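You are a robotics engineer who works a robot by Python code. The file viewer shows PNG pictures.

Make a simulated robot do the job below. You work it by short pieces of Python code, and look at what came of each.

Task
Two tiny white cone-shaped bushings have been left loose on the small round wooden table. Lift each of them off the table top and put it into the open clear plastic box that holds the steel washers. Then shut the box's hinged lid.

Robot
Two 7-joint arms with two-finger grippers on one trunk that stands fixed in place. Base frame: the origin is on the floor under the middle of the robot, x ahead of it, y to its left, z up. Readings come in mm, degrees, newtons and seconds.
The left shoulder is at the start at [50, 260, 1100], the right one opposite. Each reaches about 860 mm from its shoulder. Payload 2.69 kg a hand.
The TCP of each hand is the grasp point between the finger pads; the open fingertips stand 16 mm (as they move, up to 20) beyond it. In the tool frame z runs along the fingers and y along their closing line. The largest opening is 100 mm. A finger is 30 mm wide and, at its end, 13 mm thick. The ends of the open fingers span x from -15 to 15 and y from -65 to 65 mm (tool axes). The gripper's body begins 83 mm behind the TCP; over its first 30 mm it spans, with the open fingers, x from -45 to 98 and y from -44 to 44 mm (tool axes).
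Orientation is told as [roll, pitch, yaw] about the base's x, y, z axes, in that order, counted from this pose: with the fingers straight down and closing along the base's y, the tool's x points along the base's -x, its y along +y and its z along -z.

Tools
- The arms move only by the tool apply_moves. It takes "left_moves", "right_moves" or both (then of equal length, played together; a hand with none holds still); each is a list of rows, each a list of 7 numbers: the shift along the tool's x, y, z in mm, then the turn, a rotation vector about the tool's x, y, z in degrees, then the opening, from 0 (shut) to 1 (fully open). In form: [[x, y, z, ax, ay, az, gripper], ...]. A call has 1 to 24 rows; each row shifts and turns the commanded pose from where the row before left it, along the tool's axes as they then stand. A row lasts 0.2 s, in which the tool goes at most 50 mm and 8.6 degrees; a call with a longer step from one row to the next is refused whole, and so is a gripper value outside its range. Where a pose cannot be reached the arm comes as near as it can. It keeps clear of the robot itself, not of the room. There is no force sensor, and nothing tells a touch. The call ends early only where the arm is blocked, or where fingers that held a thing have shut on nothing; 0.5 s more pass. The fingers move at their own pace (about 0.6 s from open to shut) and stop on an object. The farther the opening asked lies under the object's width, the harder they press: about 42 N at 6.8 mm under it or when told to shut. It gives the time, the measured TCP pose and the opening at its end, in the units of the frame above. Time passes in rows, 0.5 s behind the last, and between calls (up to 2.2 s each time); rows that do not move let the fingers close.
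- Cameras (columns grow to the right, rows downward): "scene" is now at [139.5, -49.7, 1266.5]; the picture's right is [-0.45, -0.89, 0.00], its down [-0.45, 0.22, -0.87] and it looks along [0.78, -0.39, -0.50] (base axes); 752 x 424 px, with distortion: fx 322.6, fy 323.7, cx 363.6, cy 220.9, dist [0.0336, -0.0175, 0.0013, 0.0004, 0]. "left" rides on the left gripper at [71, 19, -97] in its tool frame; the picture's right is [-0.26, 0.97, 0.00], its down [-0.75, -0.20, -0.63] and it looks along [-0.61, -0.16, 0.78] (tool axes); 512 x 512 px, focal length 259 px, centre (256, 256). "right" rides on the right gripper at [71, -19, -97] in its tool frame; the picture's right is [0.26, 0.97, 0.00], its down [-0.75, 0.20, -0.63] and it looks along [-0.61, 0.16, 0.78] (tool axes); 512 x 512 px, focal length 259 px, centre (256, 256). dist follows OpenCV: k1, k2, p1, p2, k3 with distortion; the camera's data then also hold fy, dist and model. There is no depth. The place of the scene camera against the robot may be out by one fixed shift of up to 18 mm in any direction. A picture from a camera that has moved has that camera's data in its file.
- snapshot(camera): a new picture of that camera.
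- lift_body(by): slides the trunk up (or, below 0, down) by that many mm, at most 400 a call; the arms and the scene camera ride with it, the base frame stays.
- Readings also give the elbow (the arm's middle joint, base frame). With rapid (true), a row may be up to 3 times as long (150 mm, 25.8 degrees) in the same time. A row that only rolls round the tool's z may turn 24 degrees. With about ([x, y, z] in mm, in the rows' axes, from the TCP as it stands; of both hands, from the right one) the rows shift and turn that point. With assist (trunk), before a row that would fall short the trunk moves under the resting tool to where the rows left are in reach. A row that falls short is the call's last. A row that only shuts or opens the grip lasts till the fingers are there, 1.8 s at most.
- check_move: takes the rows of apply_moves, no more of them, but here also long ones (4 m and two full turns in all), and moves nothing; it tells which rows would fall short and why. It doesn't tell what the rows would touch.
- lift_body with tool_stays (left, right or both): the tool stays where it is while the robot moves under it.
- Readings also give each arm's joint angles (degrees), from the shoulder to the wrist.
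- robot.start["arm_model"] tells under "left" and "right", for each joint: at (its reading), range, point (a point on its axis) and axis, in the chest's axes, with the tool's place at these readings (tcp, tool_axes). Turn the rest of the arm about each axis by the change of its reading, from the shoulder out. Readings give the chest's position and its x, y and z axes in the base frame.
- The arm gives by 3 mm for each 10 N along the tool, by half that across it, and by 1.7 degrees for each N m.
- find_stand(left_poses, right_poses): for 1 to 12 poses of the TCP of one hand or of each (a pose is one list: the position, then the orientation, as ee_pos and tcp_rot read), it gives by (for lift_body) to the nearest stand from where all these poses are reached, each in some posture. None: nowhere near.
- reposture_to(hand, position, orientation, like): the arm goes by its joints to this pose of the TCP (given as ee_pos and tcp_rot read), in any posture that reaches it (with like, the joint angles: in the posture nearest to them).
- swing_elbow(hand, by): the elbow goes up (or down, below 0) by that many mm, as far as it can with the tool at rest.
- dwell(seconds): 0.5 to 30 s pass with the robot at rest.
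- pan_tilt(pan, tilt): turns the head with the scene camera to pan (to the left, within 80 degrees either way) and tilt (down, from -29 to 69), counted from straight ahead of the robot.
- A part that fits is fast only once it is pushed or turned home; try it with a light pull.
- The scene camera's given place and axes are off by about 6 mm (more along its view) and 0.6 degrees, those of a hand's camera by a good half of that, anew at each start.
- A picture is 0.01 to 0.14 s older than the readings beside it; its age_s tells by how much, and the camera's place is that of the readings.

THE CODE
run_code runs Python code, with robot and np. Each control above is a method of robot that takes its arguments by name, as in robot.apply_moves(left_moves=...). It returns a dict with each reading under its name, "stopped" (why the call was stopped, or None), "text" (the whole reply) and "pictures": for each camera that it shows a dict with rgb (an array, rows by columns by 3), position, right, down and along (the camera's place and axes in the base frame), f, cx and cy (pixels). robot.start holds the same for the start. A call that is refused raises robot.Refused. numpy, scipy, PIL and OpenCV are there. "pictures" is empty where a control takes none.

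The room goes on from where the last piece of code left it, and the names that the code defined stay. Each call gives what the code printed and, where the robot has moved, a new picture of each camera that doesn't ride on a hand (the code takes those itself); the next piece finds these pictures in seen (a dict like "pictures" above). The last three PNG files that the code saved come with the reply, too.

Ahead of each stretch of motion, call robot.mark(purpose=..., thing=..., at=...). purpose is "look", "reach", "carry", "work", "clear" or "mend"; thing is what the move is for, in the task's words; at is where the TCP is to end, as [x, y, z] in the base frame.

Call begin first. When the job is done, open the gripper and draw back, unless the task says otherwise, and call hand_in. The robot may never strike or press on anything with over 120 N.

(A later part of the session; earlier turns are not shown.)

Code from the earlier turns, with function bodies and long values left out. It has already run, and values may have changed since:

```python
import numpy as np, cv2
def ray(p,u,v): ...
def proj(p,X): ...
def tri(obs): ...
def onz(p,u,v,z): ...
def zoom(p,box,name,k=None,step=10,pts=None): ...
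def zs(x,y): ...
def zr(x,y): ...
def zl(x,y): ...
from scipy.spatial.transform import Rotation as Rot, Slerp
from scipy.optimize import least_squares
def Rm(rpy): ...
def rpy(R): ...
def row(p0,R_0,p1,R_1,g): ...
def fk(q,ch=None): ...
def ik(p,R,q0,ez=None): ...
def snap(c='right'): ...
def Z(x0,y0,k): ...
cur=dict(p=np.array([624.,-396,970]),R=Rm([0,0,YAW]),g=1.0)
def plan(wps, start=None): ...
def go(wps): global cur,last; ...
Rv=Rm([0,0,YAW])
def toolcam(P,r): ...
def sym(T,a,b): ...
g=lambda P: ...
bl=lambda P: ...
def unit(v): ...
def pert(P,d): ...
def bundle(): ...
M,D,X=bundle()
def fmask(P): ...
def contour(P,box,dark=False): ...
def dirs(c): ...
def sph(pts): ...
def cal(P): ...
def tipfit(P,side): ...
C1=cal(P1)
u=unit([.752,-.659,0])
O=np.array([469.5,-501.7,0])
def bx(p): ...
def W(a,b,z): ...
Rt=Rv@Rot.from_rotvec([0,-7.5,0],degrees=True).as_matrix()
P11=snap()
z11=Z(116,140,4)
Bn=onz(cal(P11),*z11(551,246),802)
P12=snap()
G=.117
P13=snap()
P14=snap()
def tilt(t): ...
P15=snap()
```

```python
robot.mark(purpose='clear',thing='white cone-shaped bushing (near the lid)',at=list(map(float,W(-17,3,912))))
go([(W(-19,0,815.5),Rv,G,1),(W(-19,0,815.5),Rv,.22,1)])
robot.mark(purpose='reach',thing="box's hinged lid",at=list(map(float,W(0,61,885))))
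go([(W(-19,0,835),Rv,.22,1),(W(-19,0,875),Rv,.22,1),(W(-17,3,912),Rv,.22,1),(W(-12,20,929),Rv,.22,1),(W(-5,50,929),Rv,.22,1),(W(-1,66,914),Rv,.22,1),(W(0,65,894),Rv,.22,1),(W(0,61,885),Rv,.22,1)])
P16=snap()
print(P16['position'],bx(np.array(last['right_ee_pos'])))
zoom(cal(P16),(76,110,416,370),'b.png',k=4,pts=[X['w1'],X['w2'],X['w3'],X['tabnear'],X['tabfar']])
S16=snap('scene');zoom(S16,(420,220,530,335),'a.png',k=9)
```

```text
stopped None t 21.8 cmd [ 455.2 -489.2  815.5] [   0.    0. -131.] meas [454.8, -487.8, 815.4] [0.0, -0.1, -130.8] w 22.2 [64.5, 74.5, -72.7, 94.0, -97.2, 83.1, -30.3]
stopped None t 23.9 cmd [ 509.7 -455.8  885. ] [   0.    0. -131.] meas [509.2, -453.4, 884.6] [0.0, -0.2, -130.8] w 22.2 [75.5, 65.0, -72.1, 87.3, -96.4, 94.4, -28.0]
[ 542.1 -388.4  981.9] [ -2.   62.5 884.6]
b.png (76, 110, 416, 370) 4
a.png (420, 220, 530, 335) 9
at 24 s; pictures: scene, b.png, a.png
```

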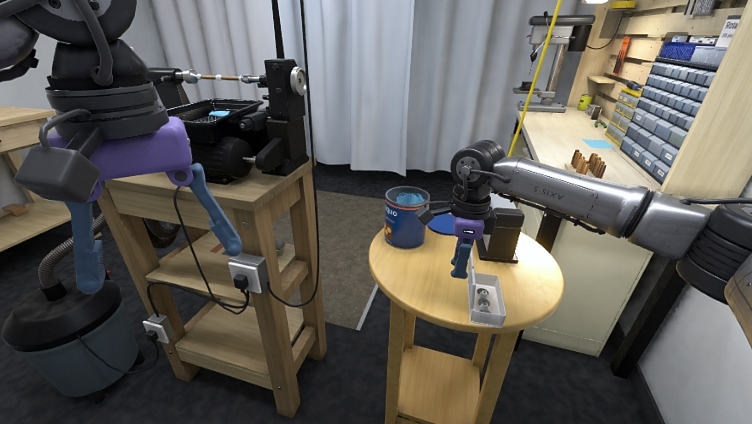

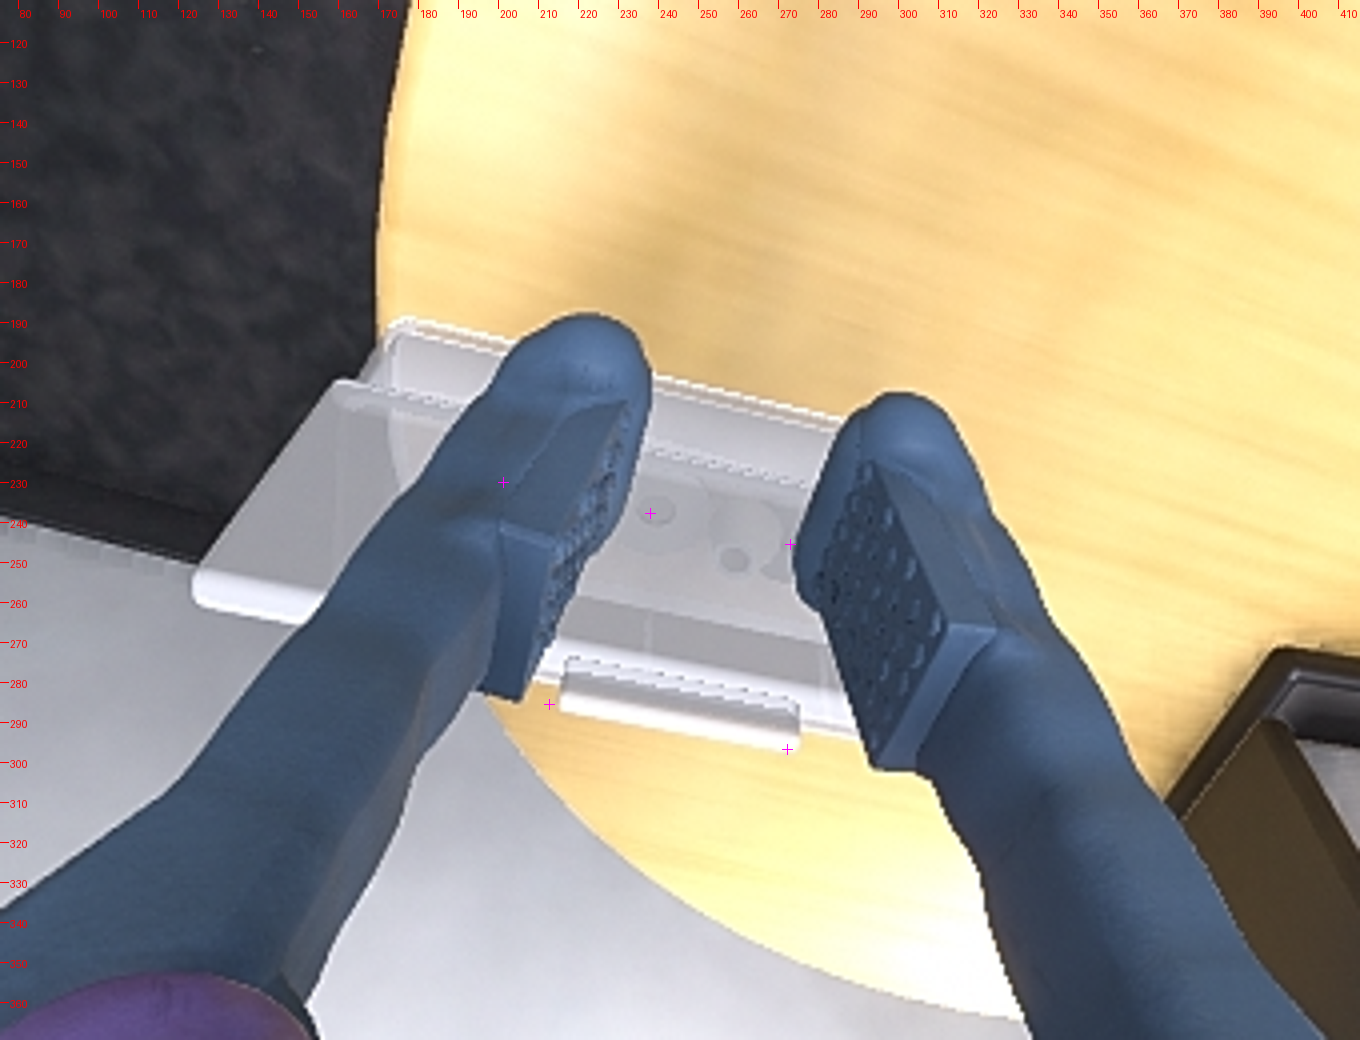

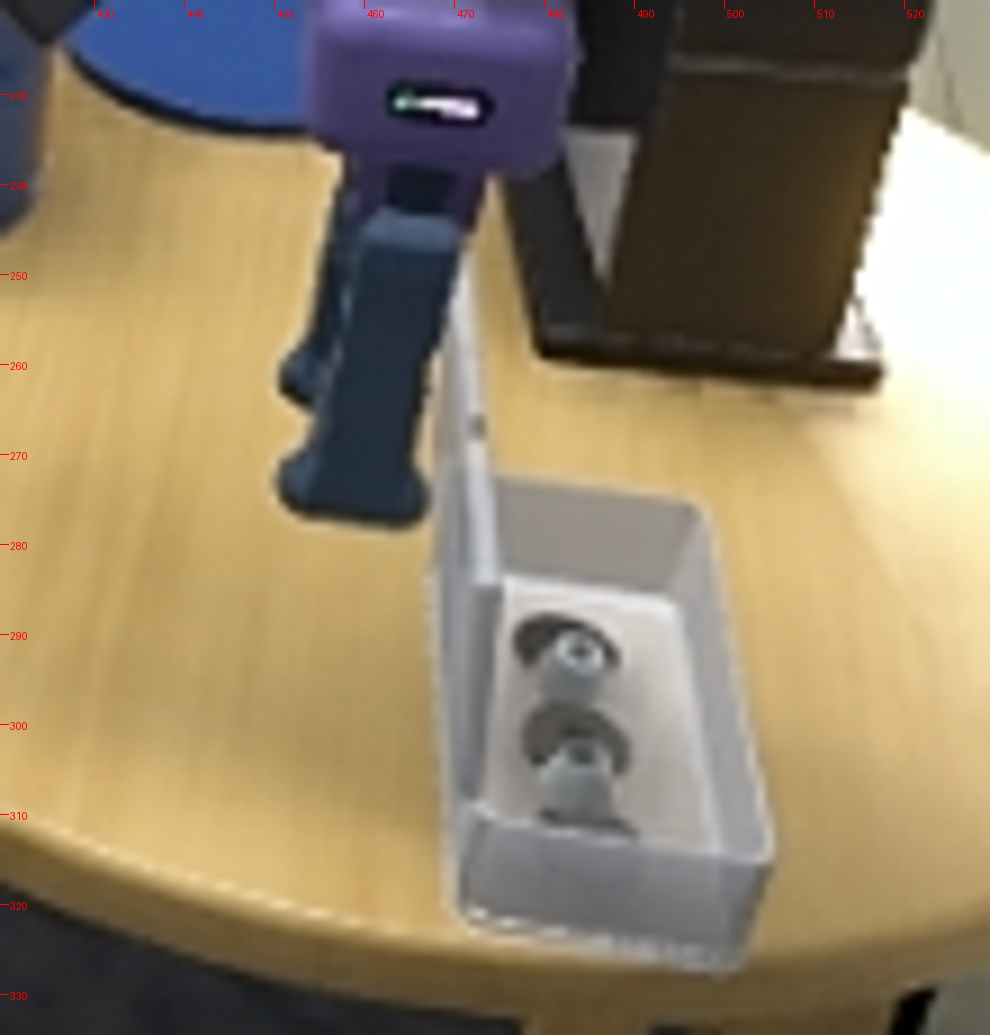

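```python
def lidp(phi,r=51,d=10.):
    f=np.radians(phi);return W(1,31-r*np.cos(f)+d*np.sin(f)+8.4,823+r*np.sin(f)+d*np.cos(f)+12.3)
robot.mark(purpose='work',thing="box's hinged lid",at=list(map(float,lidp(0,54))))
go([(lidp(p),Rv,.22,1) for p in (96,88,78,68)])
P17=snap()
print(P17['position'],bx(np.array(last['right_ee_pos'])))
zoom(cal(P17),(76,110,416,370),'b.png',k=4,pts=[X['w1'],X['w2'],X['w3'],W(-50,29.5,791),W(50,30,791)])
S17=snap('scene');zoom(S17,(420,220,530,335),'a.png',k=9)
```

```text
stopped None t 25.1 cmd [ 489.7 -480.1  886.3] [   0.    0. -131.] meas [489.4, -480.4, 887.2] [0.1, -0.1, -130.7] w 22.2 [74.7, 69.5, -71.5, 89.2, -95.4, 94.0, -30.5]
[ 521.8 -412.8  984.3] [  0.9  29.1 887.2]
b.png (76, 110, 416, 370) 4
a.png (420, 220, 530, 335) 9
at 25 s; pictures: scene, b.png, a.png
```

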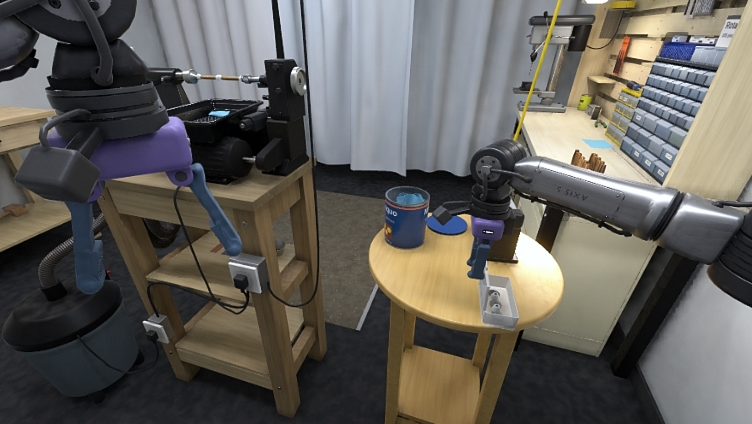

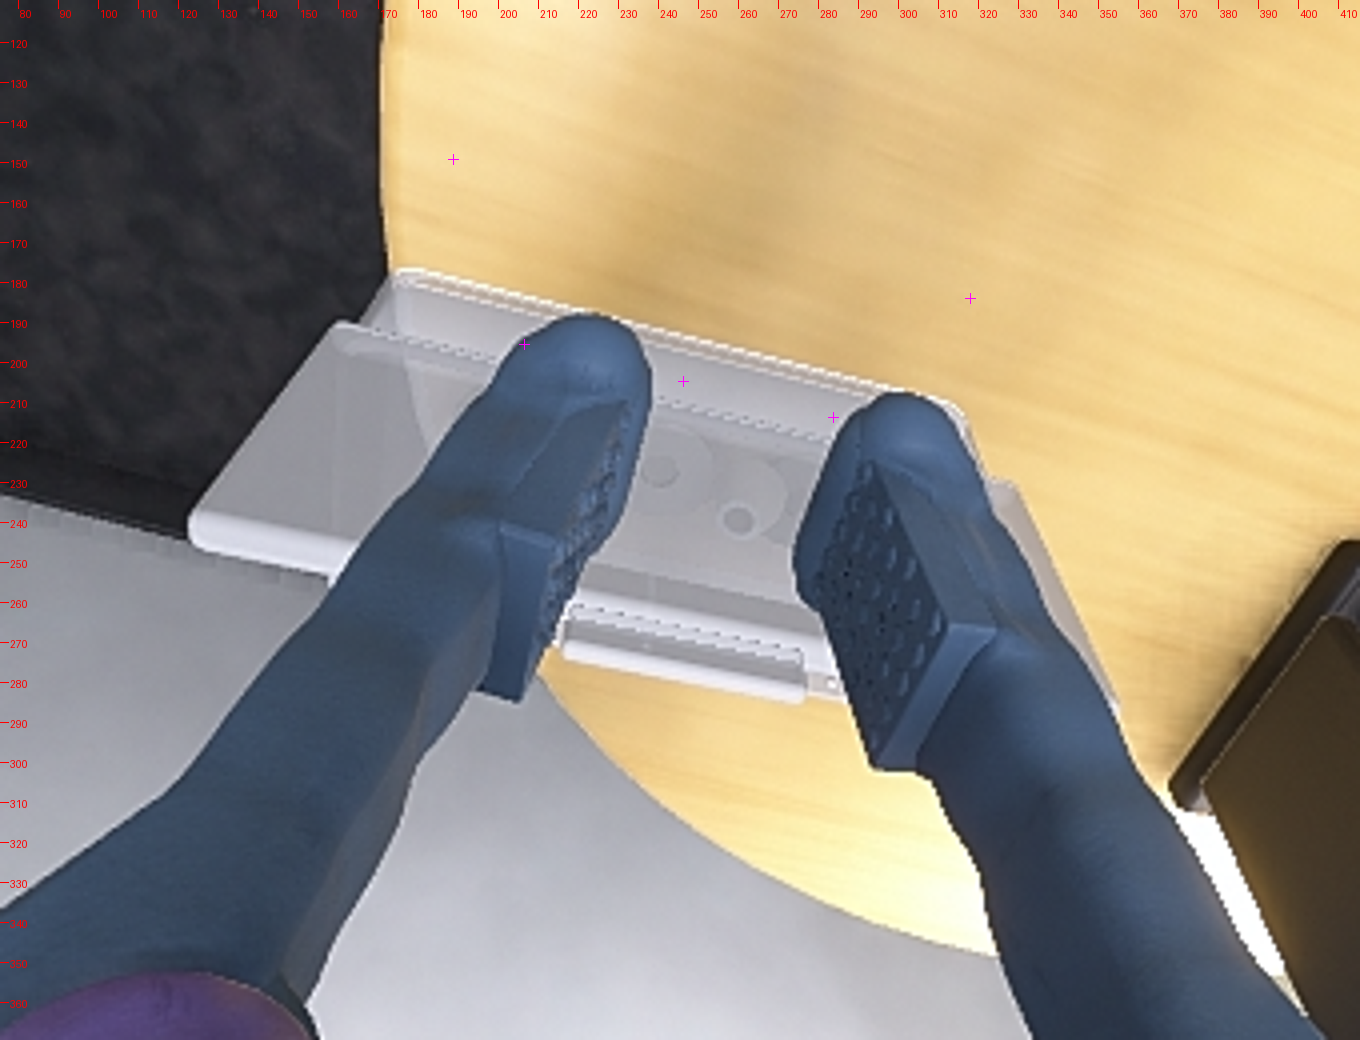

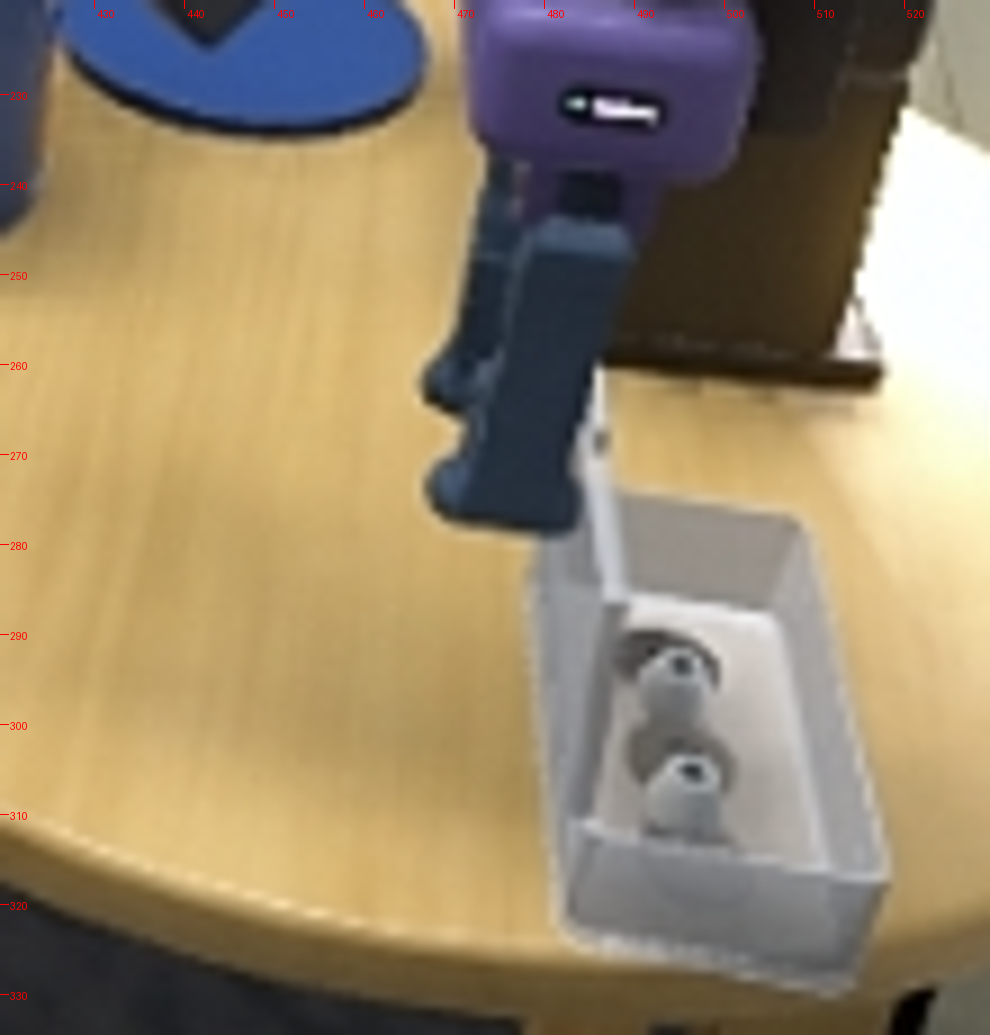

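```python
P17=snap();C17=cal(P17);C16=cal(P16);z17=Z(76,110,4)
def ona(P,uv,a):
    o,d=ray(P,*uv);t=(a-(o-O)@u)/(d@u);return bx(o+d*t)
for C,L in [(C16,dict(base1=((420,318),791),base2=((800,408),791),hn=((340,379),824),ltn=((200,569),885),tabn=((561,705),893.3),tabf=((799,748),893.3),w2=((656,511),795))),(C17,dict(base1=((420,268),791),base2=((850,375),791),hn=((338,320),824),hf=((1012,482),824),ltn=((195,512),885),tabn=((564,650),893.3),tabf=((806,696),893.3),w2=((660,471),795)))]:
    for k,(a,z) in L.items():print(k,bx(onz(C,*z17(*a),z)))
    print()
# table edge
E=np.array([bx(onz(C1,a/2-.5,b/2-.5,788)) for a,b in [(303,352),(350,262),(430,183),(540,125),(700,94),(850,122),(950,190),(400,650),(480,688),(550,701)]])
s=least_squares(lambda x:np.hypot(E[:,0]-x[0],E[:,1]-x[1])-x[2],[150,0,220]);print('table',s.x,s.fun)
print('device',bx(onz(C17,*z17(1172,800),791)),bx(onz(C17,*z17(1340,545),791)))
zoom(C17,(110,160,370,300),'b.png',k=6)
zoom(P0right,(145,165,230,265),'c.png',k=12)
PL=snap('left');zoom(PL,(0,170,100,330),'a.png',k=6)
```

```text
base1 [-53.3  30.  791. ]
base2 [ 24.2  31.1 791. ]
hn [-59.4  32.6 824. ]
ltn [-58.6  40.3 885. ]
tabn [-14.3  37.9 893.3]
tabf [ 15.5  38.4 893.3]
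w2 [  1.    0.7 795. ]

base1 [-54.    7.6 791. ]
base2 [ 32.9   8.3 791. ]
hn [-60.   10.5 824. ]
hf [ 59.9  11.1 824. ]
ltn [-59.1  15.2 885. ]
tabn [-14.7  13.  893.3]
tabf [ 15.   13.4 893.3]
w2 [  0.4 -22.1 795. ]

table [169.6  45.4 233.3] [-1.3  0.4  0.9  0.3  0.2 -0.2 -0.6 -0.8  1.3 -0.3]
device [167.3 -93.5 791. ] [156.6  -2.3 791. ]
b.png (110, 160, 370, 300) 6
c.png (145, 165, 230, 265) 12
a.png (0, 170, 100, 330) 6
at 25 s; pictures: b.png, c.png, a.png
```

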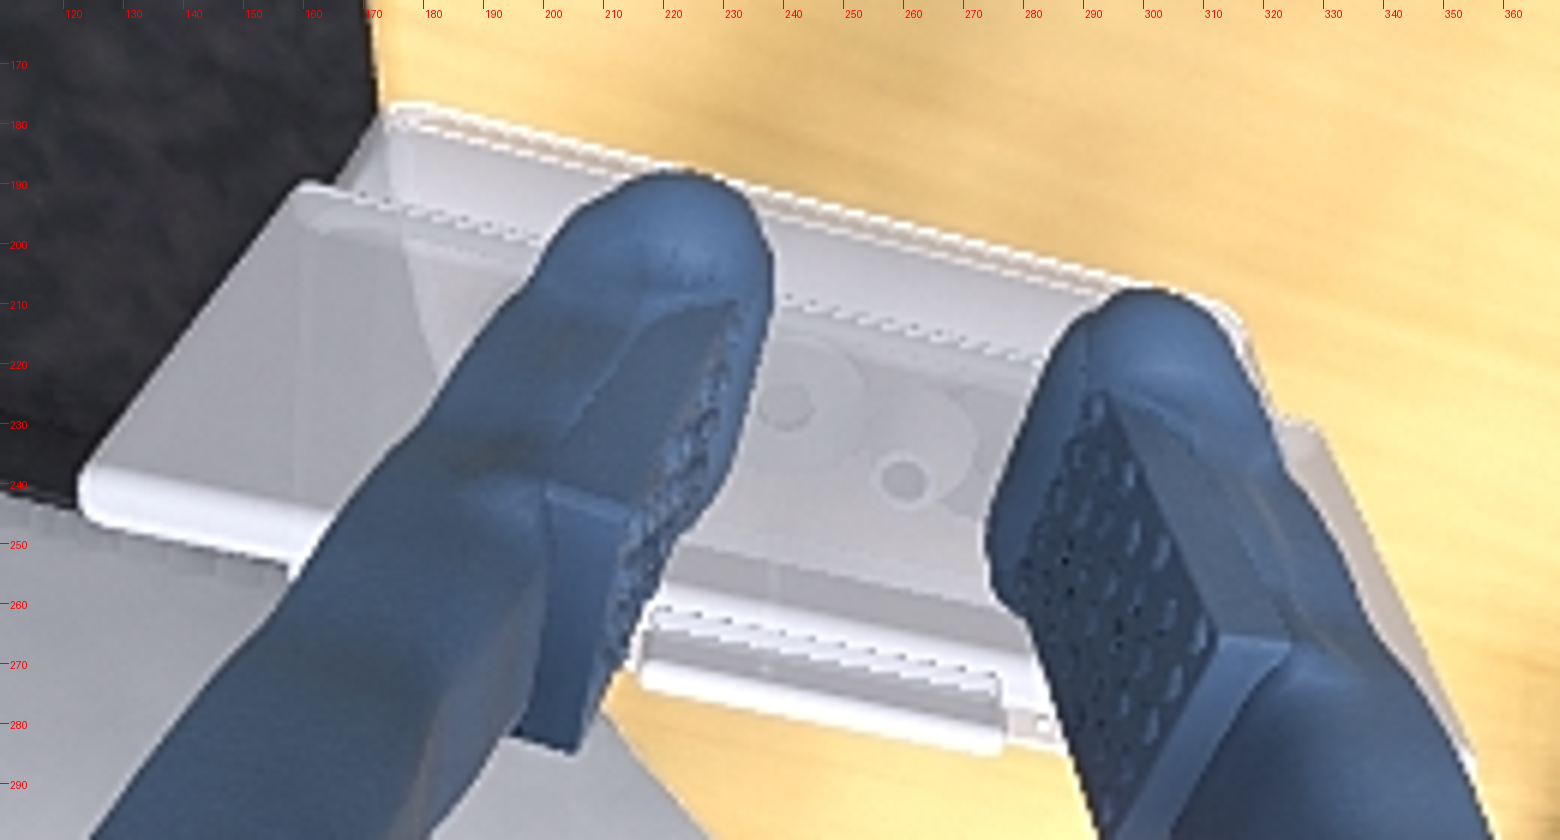

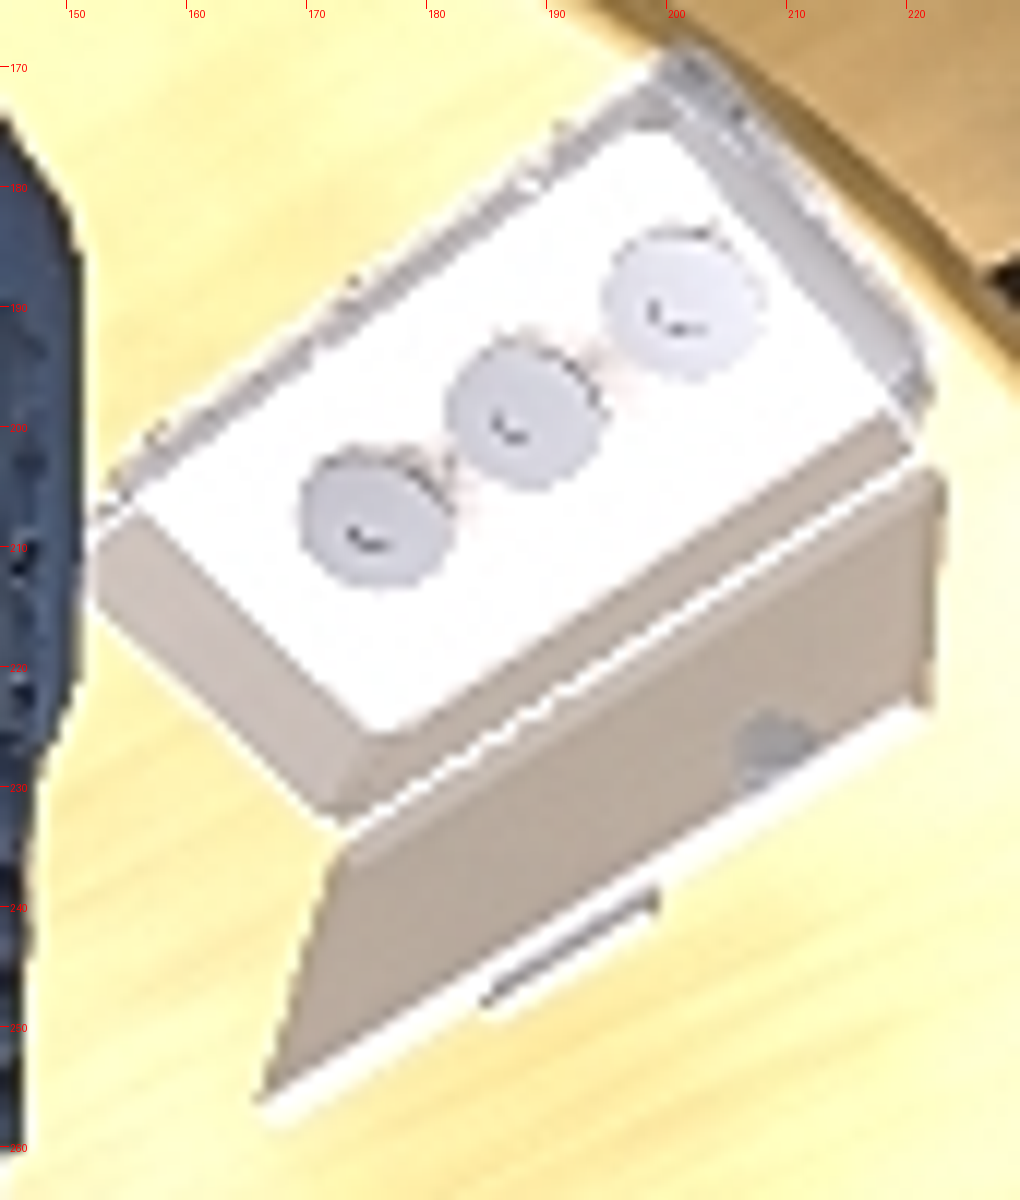

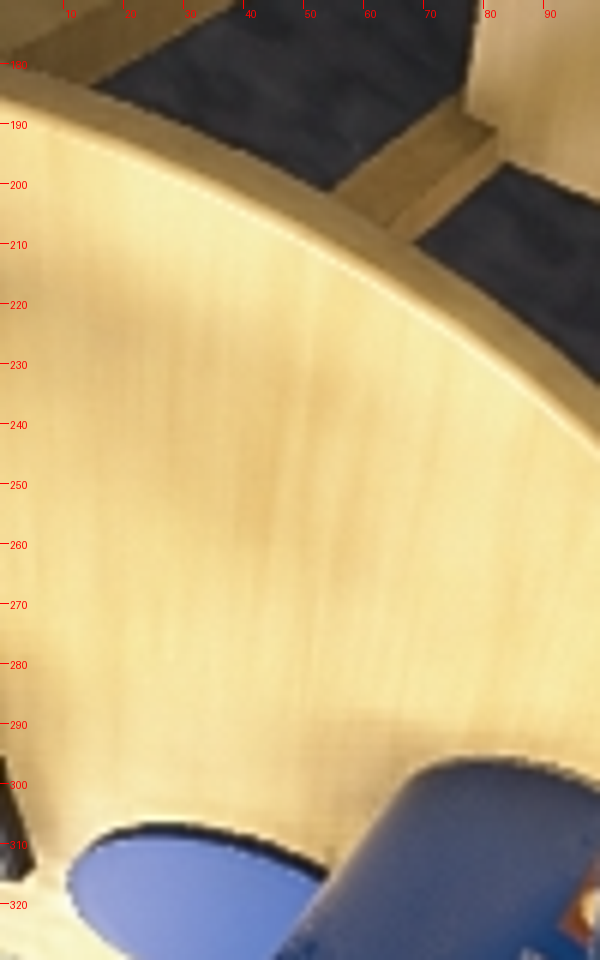

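```python
robot.mark(purpose='mend',thing="box's hinged lid",at=list(map(float,W(0.5,17,902.5))))
go([(W(1,32,895),Rv,.42,1),(W(1,32,908),Rv,.42,1),(W(0.5,28,912),Rv,.42,1),(W(0.5,18,910),Rv,.42,1),(W(0.5,17,902.5),Rv,.42,2)])
P18=snap();C18=cal(P18)
print(P18['position'],bx(np.array(last['right_ee_pos'])))
zoom(C18,(76,110,416,370),'b.png',k=4,pts=[W(-54,7.6,791),W(50,8.4,791),W(-60,10.5,824),W(60,11.1,824),W(-59,15.2,885),W(-14.7,13,893.3),W(15,13.4,893.3)])
```

```text
stopped None t 26.5 cmd [ 481.1 -489.2  902.5] [   0.    0. -131.] meas [480.1, -488.4, 905.3] [0.1, 0.1, -130.8] w 42.2 [75.8, 71.4, -70.2, 90.0, -94.6, 96.1, -31.6]
[ 513.8 -423.9 1003.5] [ -0.8  17.  905.3]
b.png (76, 110, 416, 370) 4
at 27 s; pictures: scene, b.png
```

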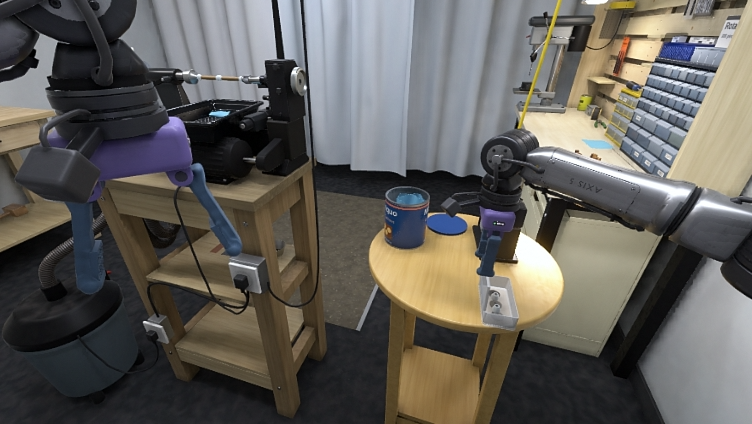

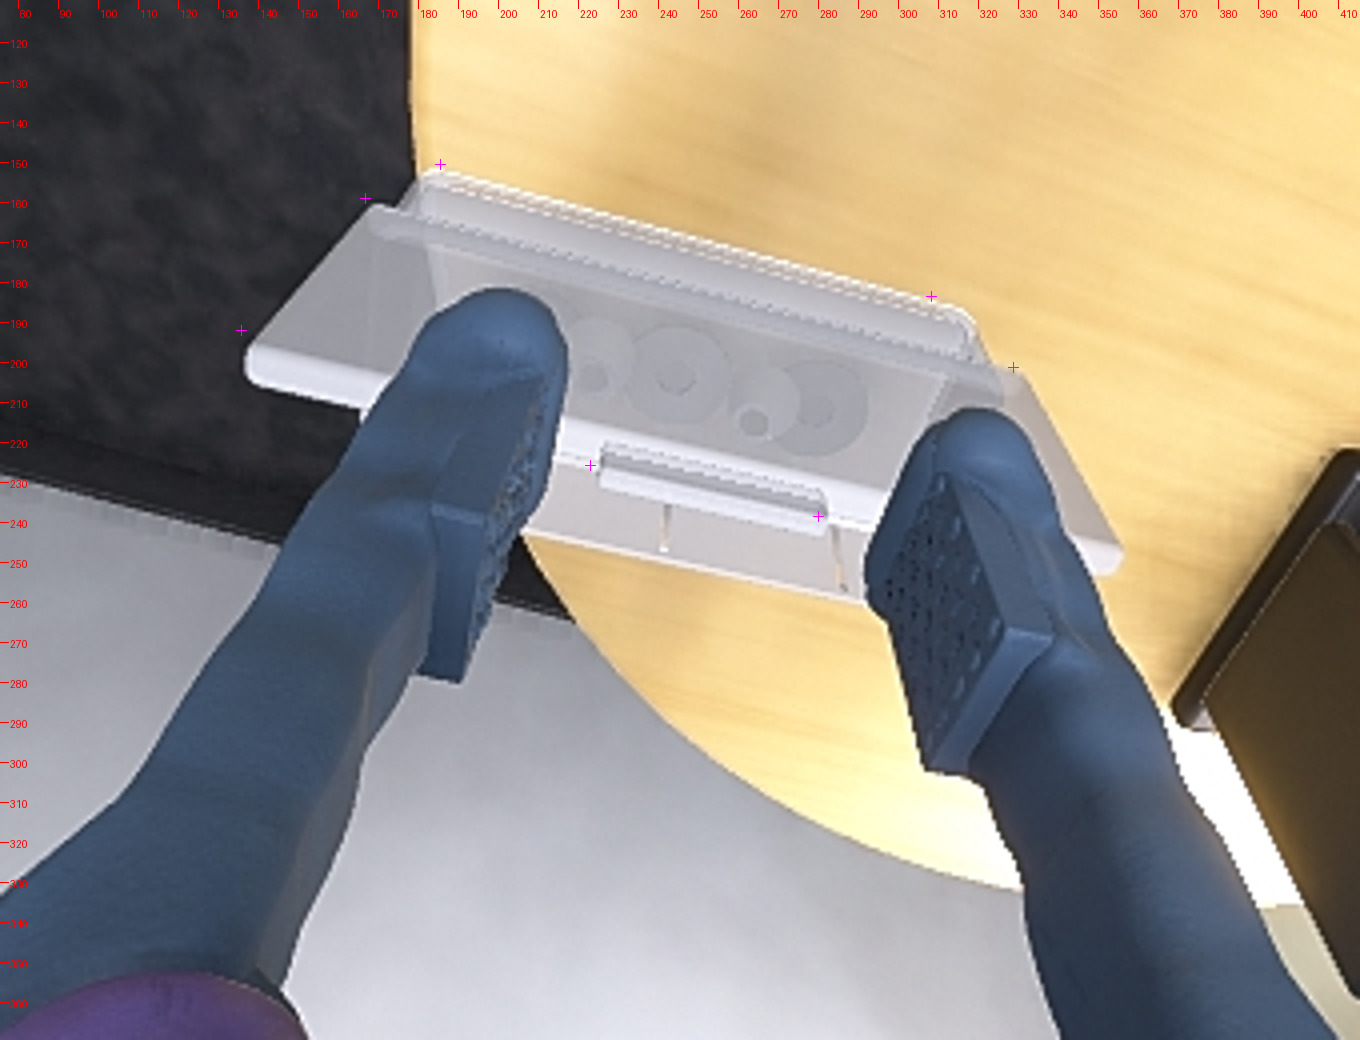

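```python
def edge(ang,pre,back=0):
    f=np.radians(ang);return W(.5,8-62.6*np.cos(f)+2.5+back,823+62.6*np.sin(f)+20.5-pre)
robot.mark(purpose='work',thing="box's hinged lid",at=list(map(float,W(.5,-35,843))))
go([(edge(a,p),Rv,.42,1) for a,p in [(90,3),(82,2.6),(73,2.2),(64,2)]])
P19=snap();C19=cal(P19)
print(P19['position'],bx(cur['p']),bx(np.array(last['right_ee_pos'])))
zoom(C19,(76,90,416,350),'b.png',k=4,pts=[W(-54,7.6,791),W(50,8.4,791),W(-60,10.5,824),W(60,11.1,824)])
S19=snap('scene');zoom(S19,(440,220,550,335),'a.png',k=9)
```

```text
stopped None t 27.8 cmd [ 458.7 -514.8  897.8] [   0.    0. -131.] meas [458.6, -513.9, 897.1] [0.1, 0.0, -130.8] w 42.2 [73.9, 76.3, -70.2, 91.7, -93.7, 94.2, -34.7]
[ 491.8 -449.7  995.8] [  0.5 -16.9 897.8] [ -0.2 -16.4 897.1]
b.png (76, 90, 416, 350) 4
a.png (440, 220, 550, 335) 9
at 28 s; pictures: scene, b.png, a.png
```

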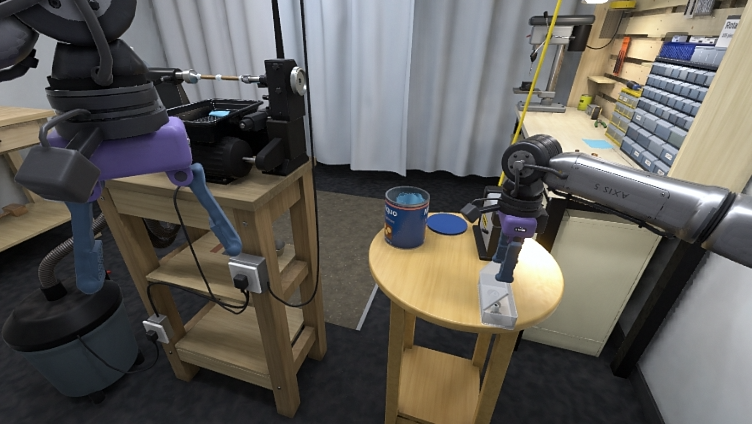

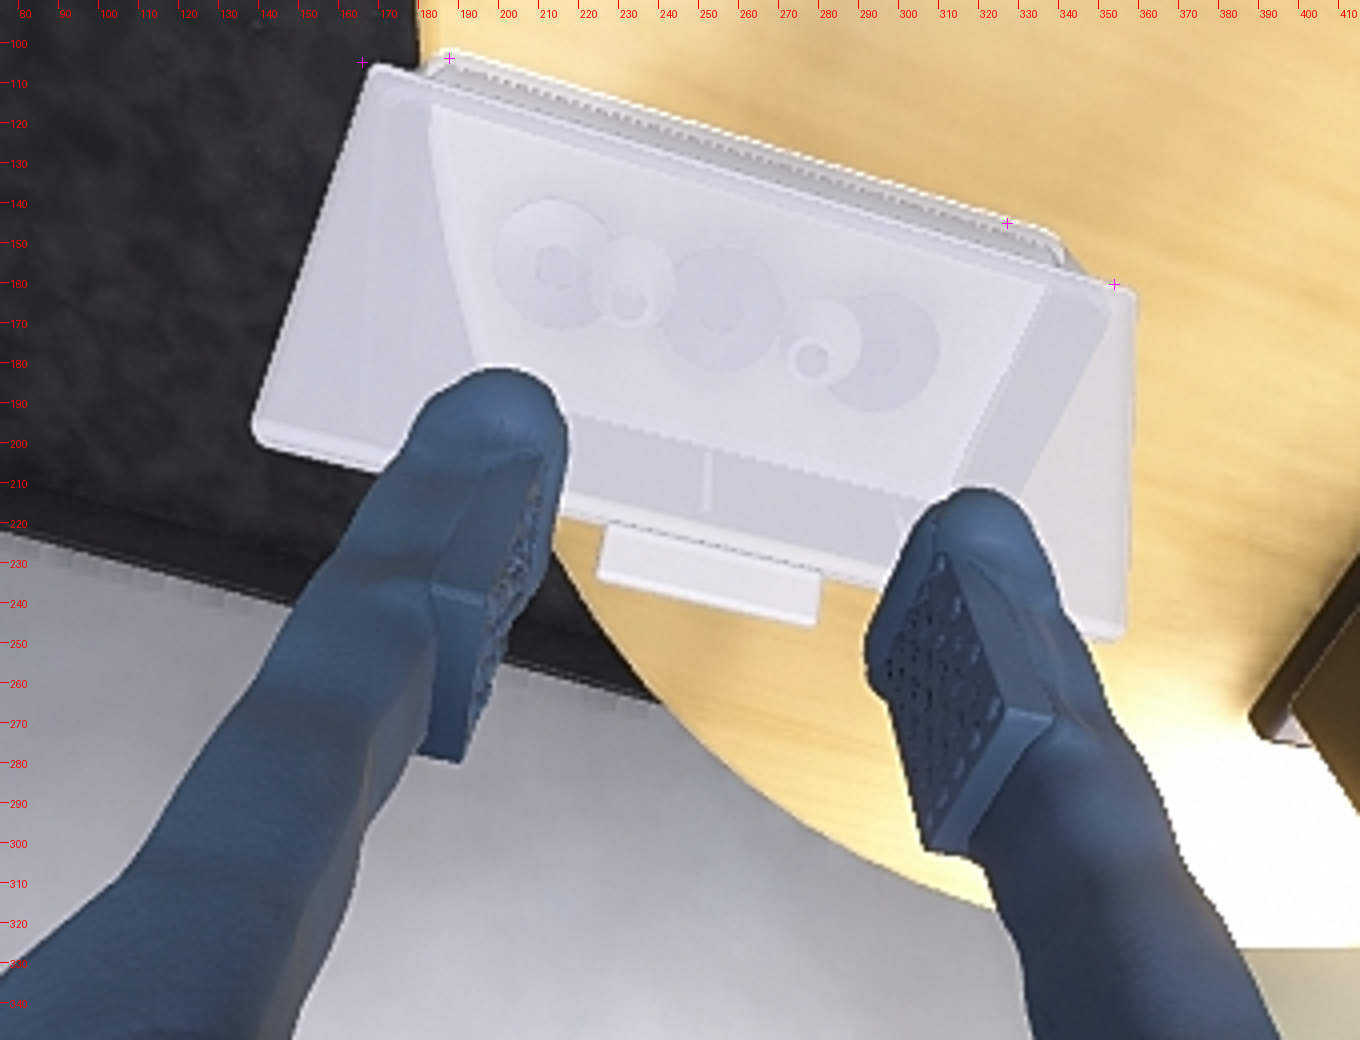

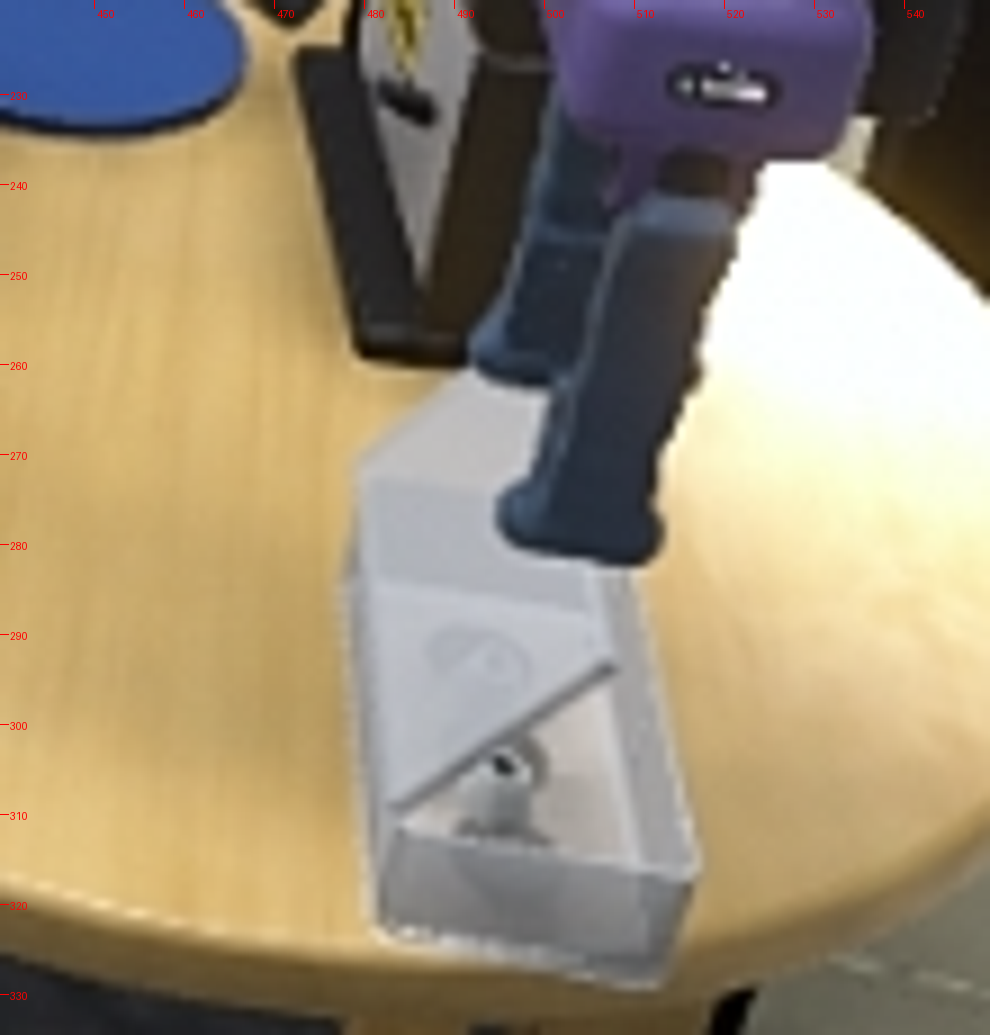

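```python
go([(edge(a,p,b),Rv,.42,1) for a,p,b in [(54,2,1),(44,2,4),(34,2,8),(24,1.5,12),(14,1,15),(6,1,17)]])
P20=snap();C20=cal(P20)
print(P20['position'],bx(cur['p']),bx(np.array(last['right_ee_pos'])))
zoom(C20,(76,60,416,320),'b.png',k=4,pts=[W(-54,7.6,791),W(50,8.4,791),W(-60,10.5,824),W(60,11.1,824)])
S20=snap('scene');zoom(S20,(440,220,550,335),'a.png',k=9)
```

```text
stopped None t 29.4 cmd [ 447.  -528.2  849. ] [   0.    0. -131.] meas [446.1, -529.5, 850.8] [0.1, 0.0, -130.8] w 42.2 [68.4, 78.4, -72.3, 91.6, -94.4, 86.6, -36.6]
[ 480.7 -463.3  948.2] [  0.5 -34.8 849. ] [  0.7 -36.3 850.8]
b.png (76, 60, 416, 320) 4
a.png (440, 220, 550, 335) 9
at 29 s; pictures: scene, b.png, a.png
```

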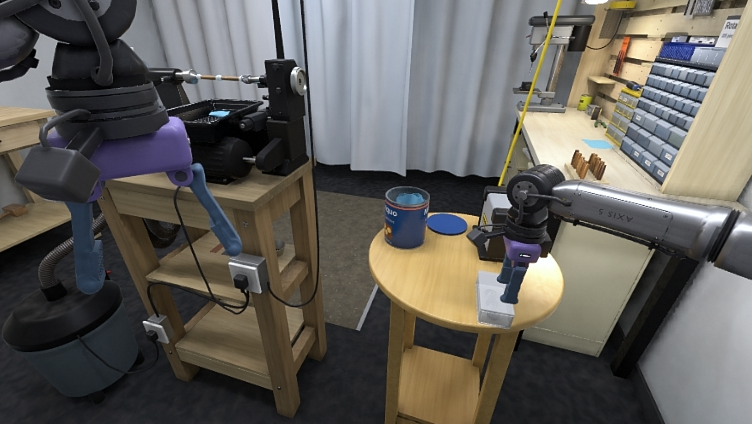

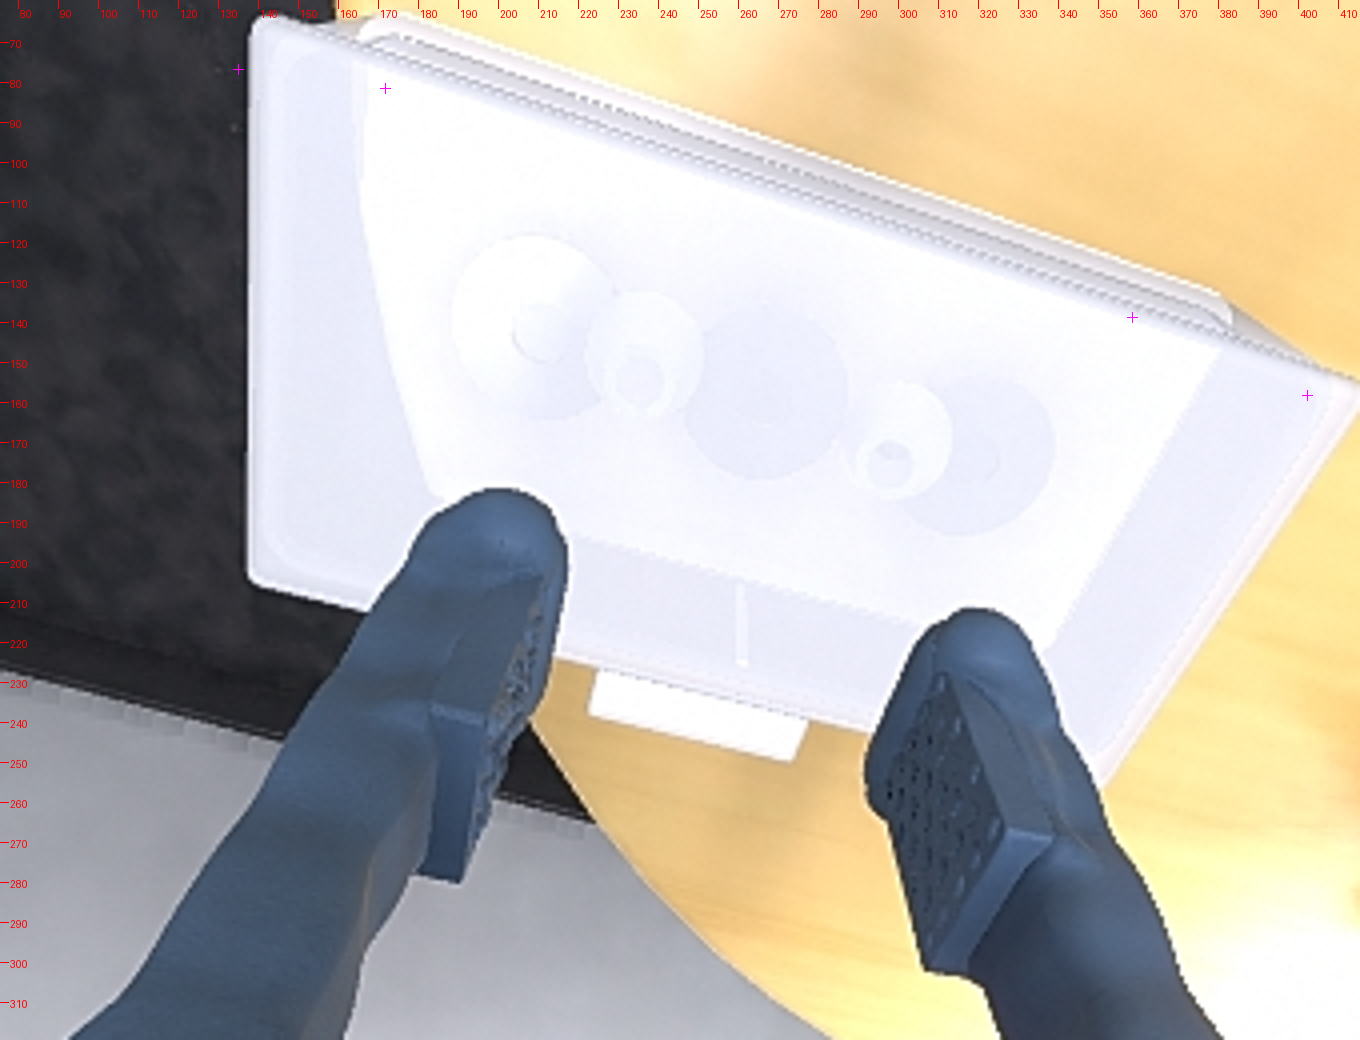

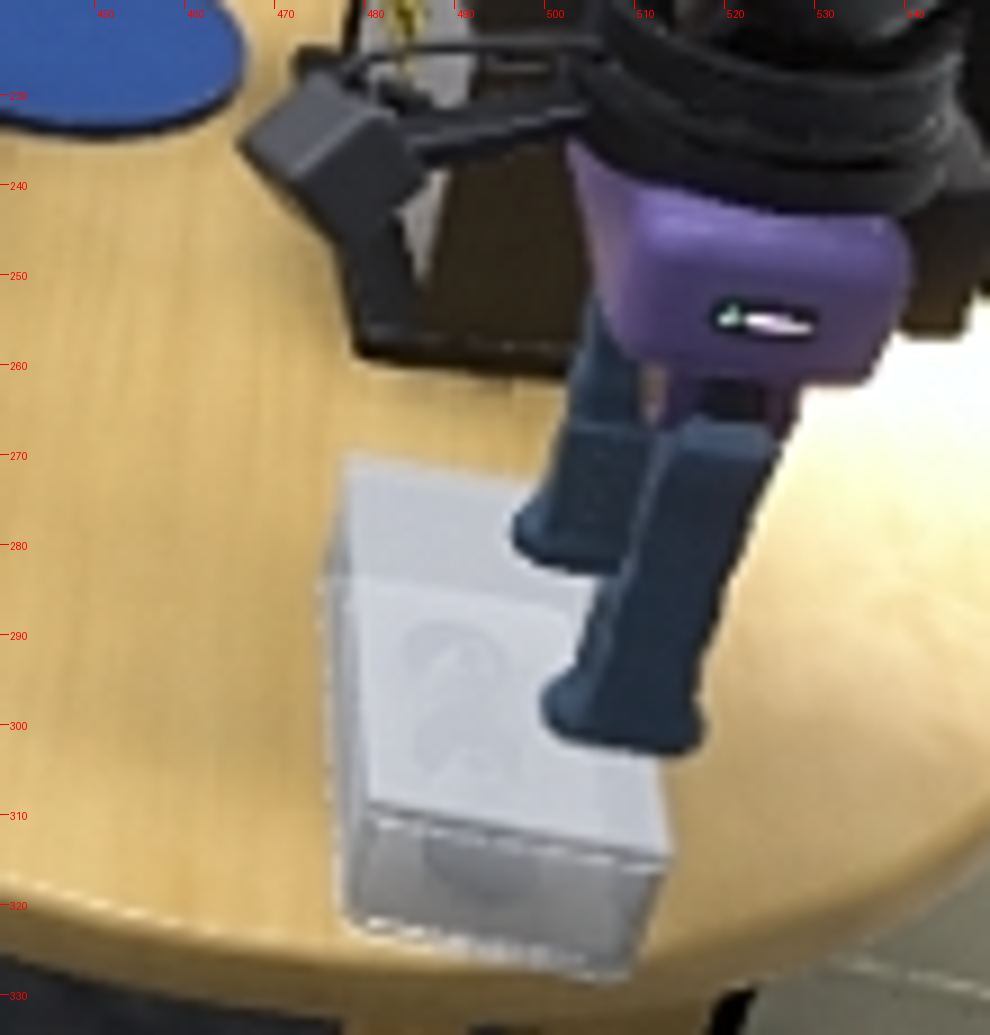

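```python
z20=Z(76,60,4)
for z in (824,827,830):
    print(z,[bx(onz(C20,*z20(*a),z))[:2] for a in [(250,15),(248,583),(1104,785),(1359,385),(589,714),(792,761)]])
go([(W(.5,-34.5,845),Rv,.42,1),(W(.5,-34.5,841),Rv,.42,1)])
P21=snap();C21=cal(P21)
print(P21['position'],bx(cur['p']),bx(np.array(last['right_ee_pos'])))
zoom(C21,(96,50,436,310),'b.png',k=4)
S21=snap('scene');zoom(S21,(465,275,525,335),'a.png',k=16);zoom(S20,(465,275,525,335),'c.png',k=16)
```

```text
824 [array([-58.9,  15.3]), array([-59.8, -47.4]), array([ 65.7, -48. ]), array([65.1, 13.7]), array([-12.4, -56.1]), array([ 18.5, -56.4])]
827 [array([-57.9,  15.7]), array([-58.7, -45.5]), array([ 63.7, -46. ]), array([63.1, 14.2]), array([-12.5, -53.9]), array([ 17.7, -54.2])]
830 [array([-56.8,  16.1]), array([-57.6, -43.5]), array([ 61.7, -44.1]), array([61.1, 14.6]), array([-12.6, -51.8]), array([ 16.8, -52. ])]
stopped None t 30.1 cmd [ 447.1 -528.   841. ] [   0.    0. -131.] meas [446.0, -529.5, 850.3] [0.2, 0.2, -130.8] w 42.2 [68.0, 78.4, -72.2, 91.4, -94.4, 86.1, -36.8]
[ 479.9 -462.4  948. ] [  0.5 -34.5 841. ] [  0.6 -36.4 850.3]
b.png (96, 50, 436, 310) 4
a.png (465, 275, 525, 335) 16
c.png (465, 275, 525, 335) 16
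at 30 s; pictures: scene, b.png, a.png, c.png
```

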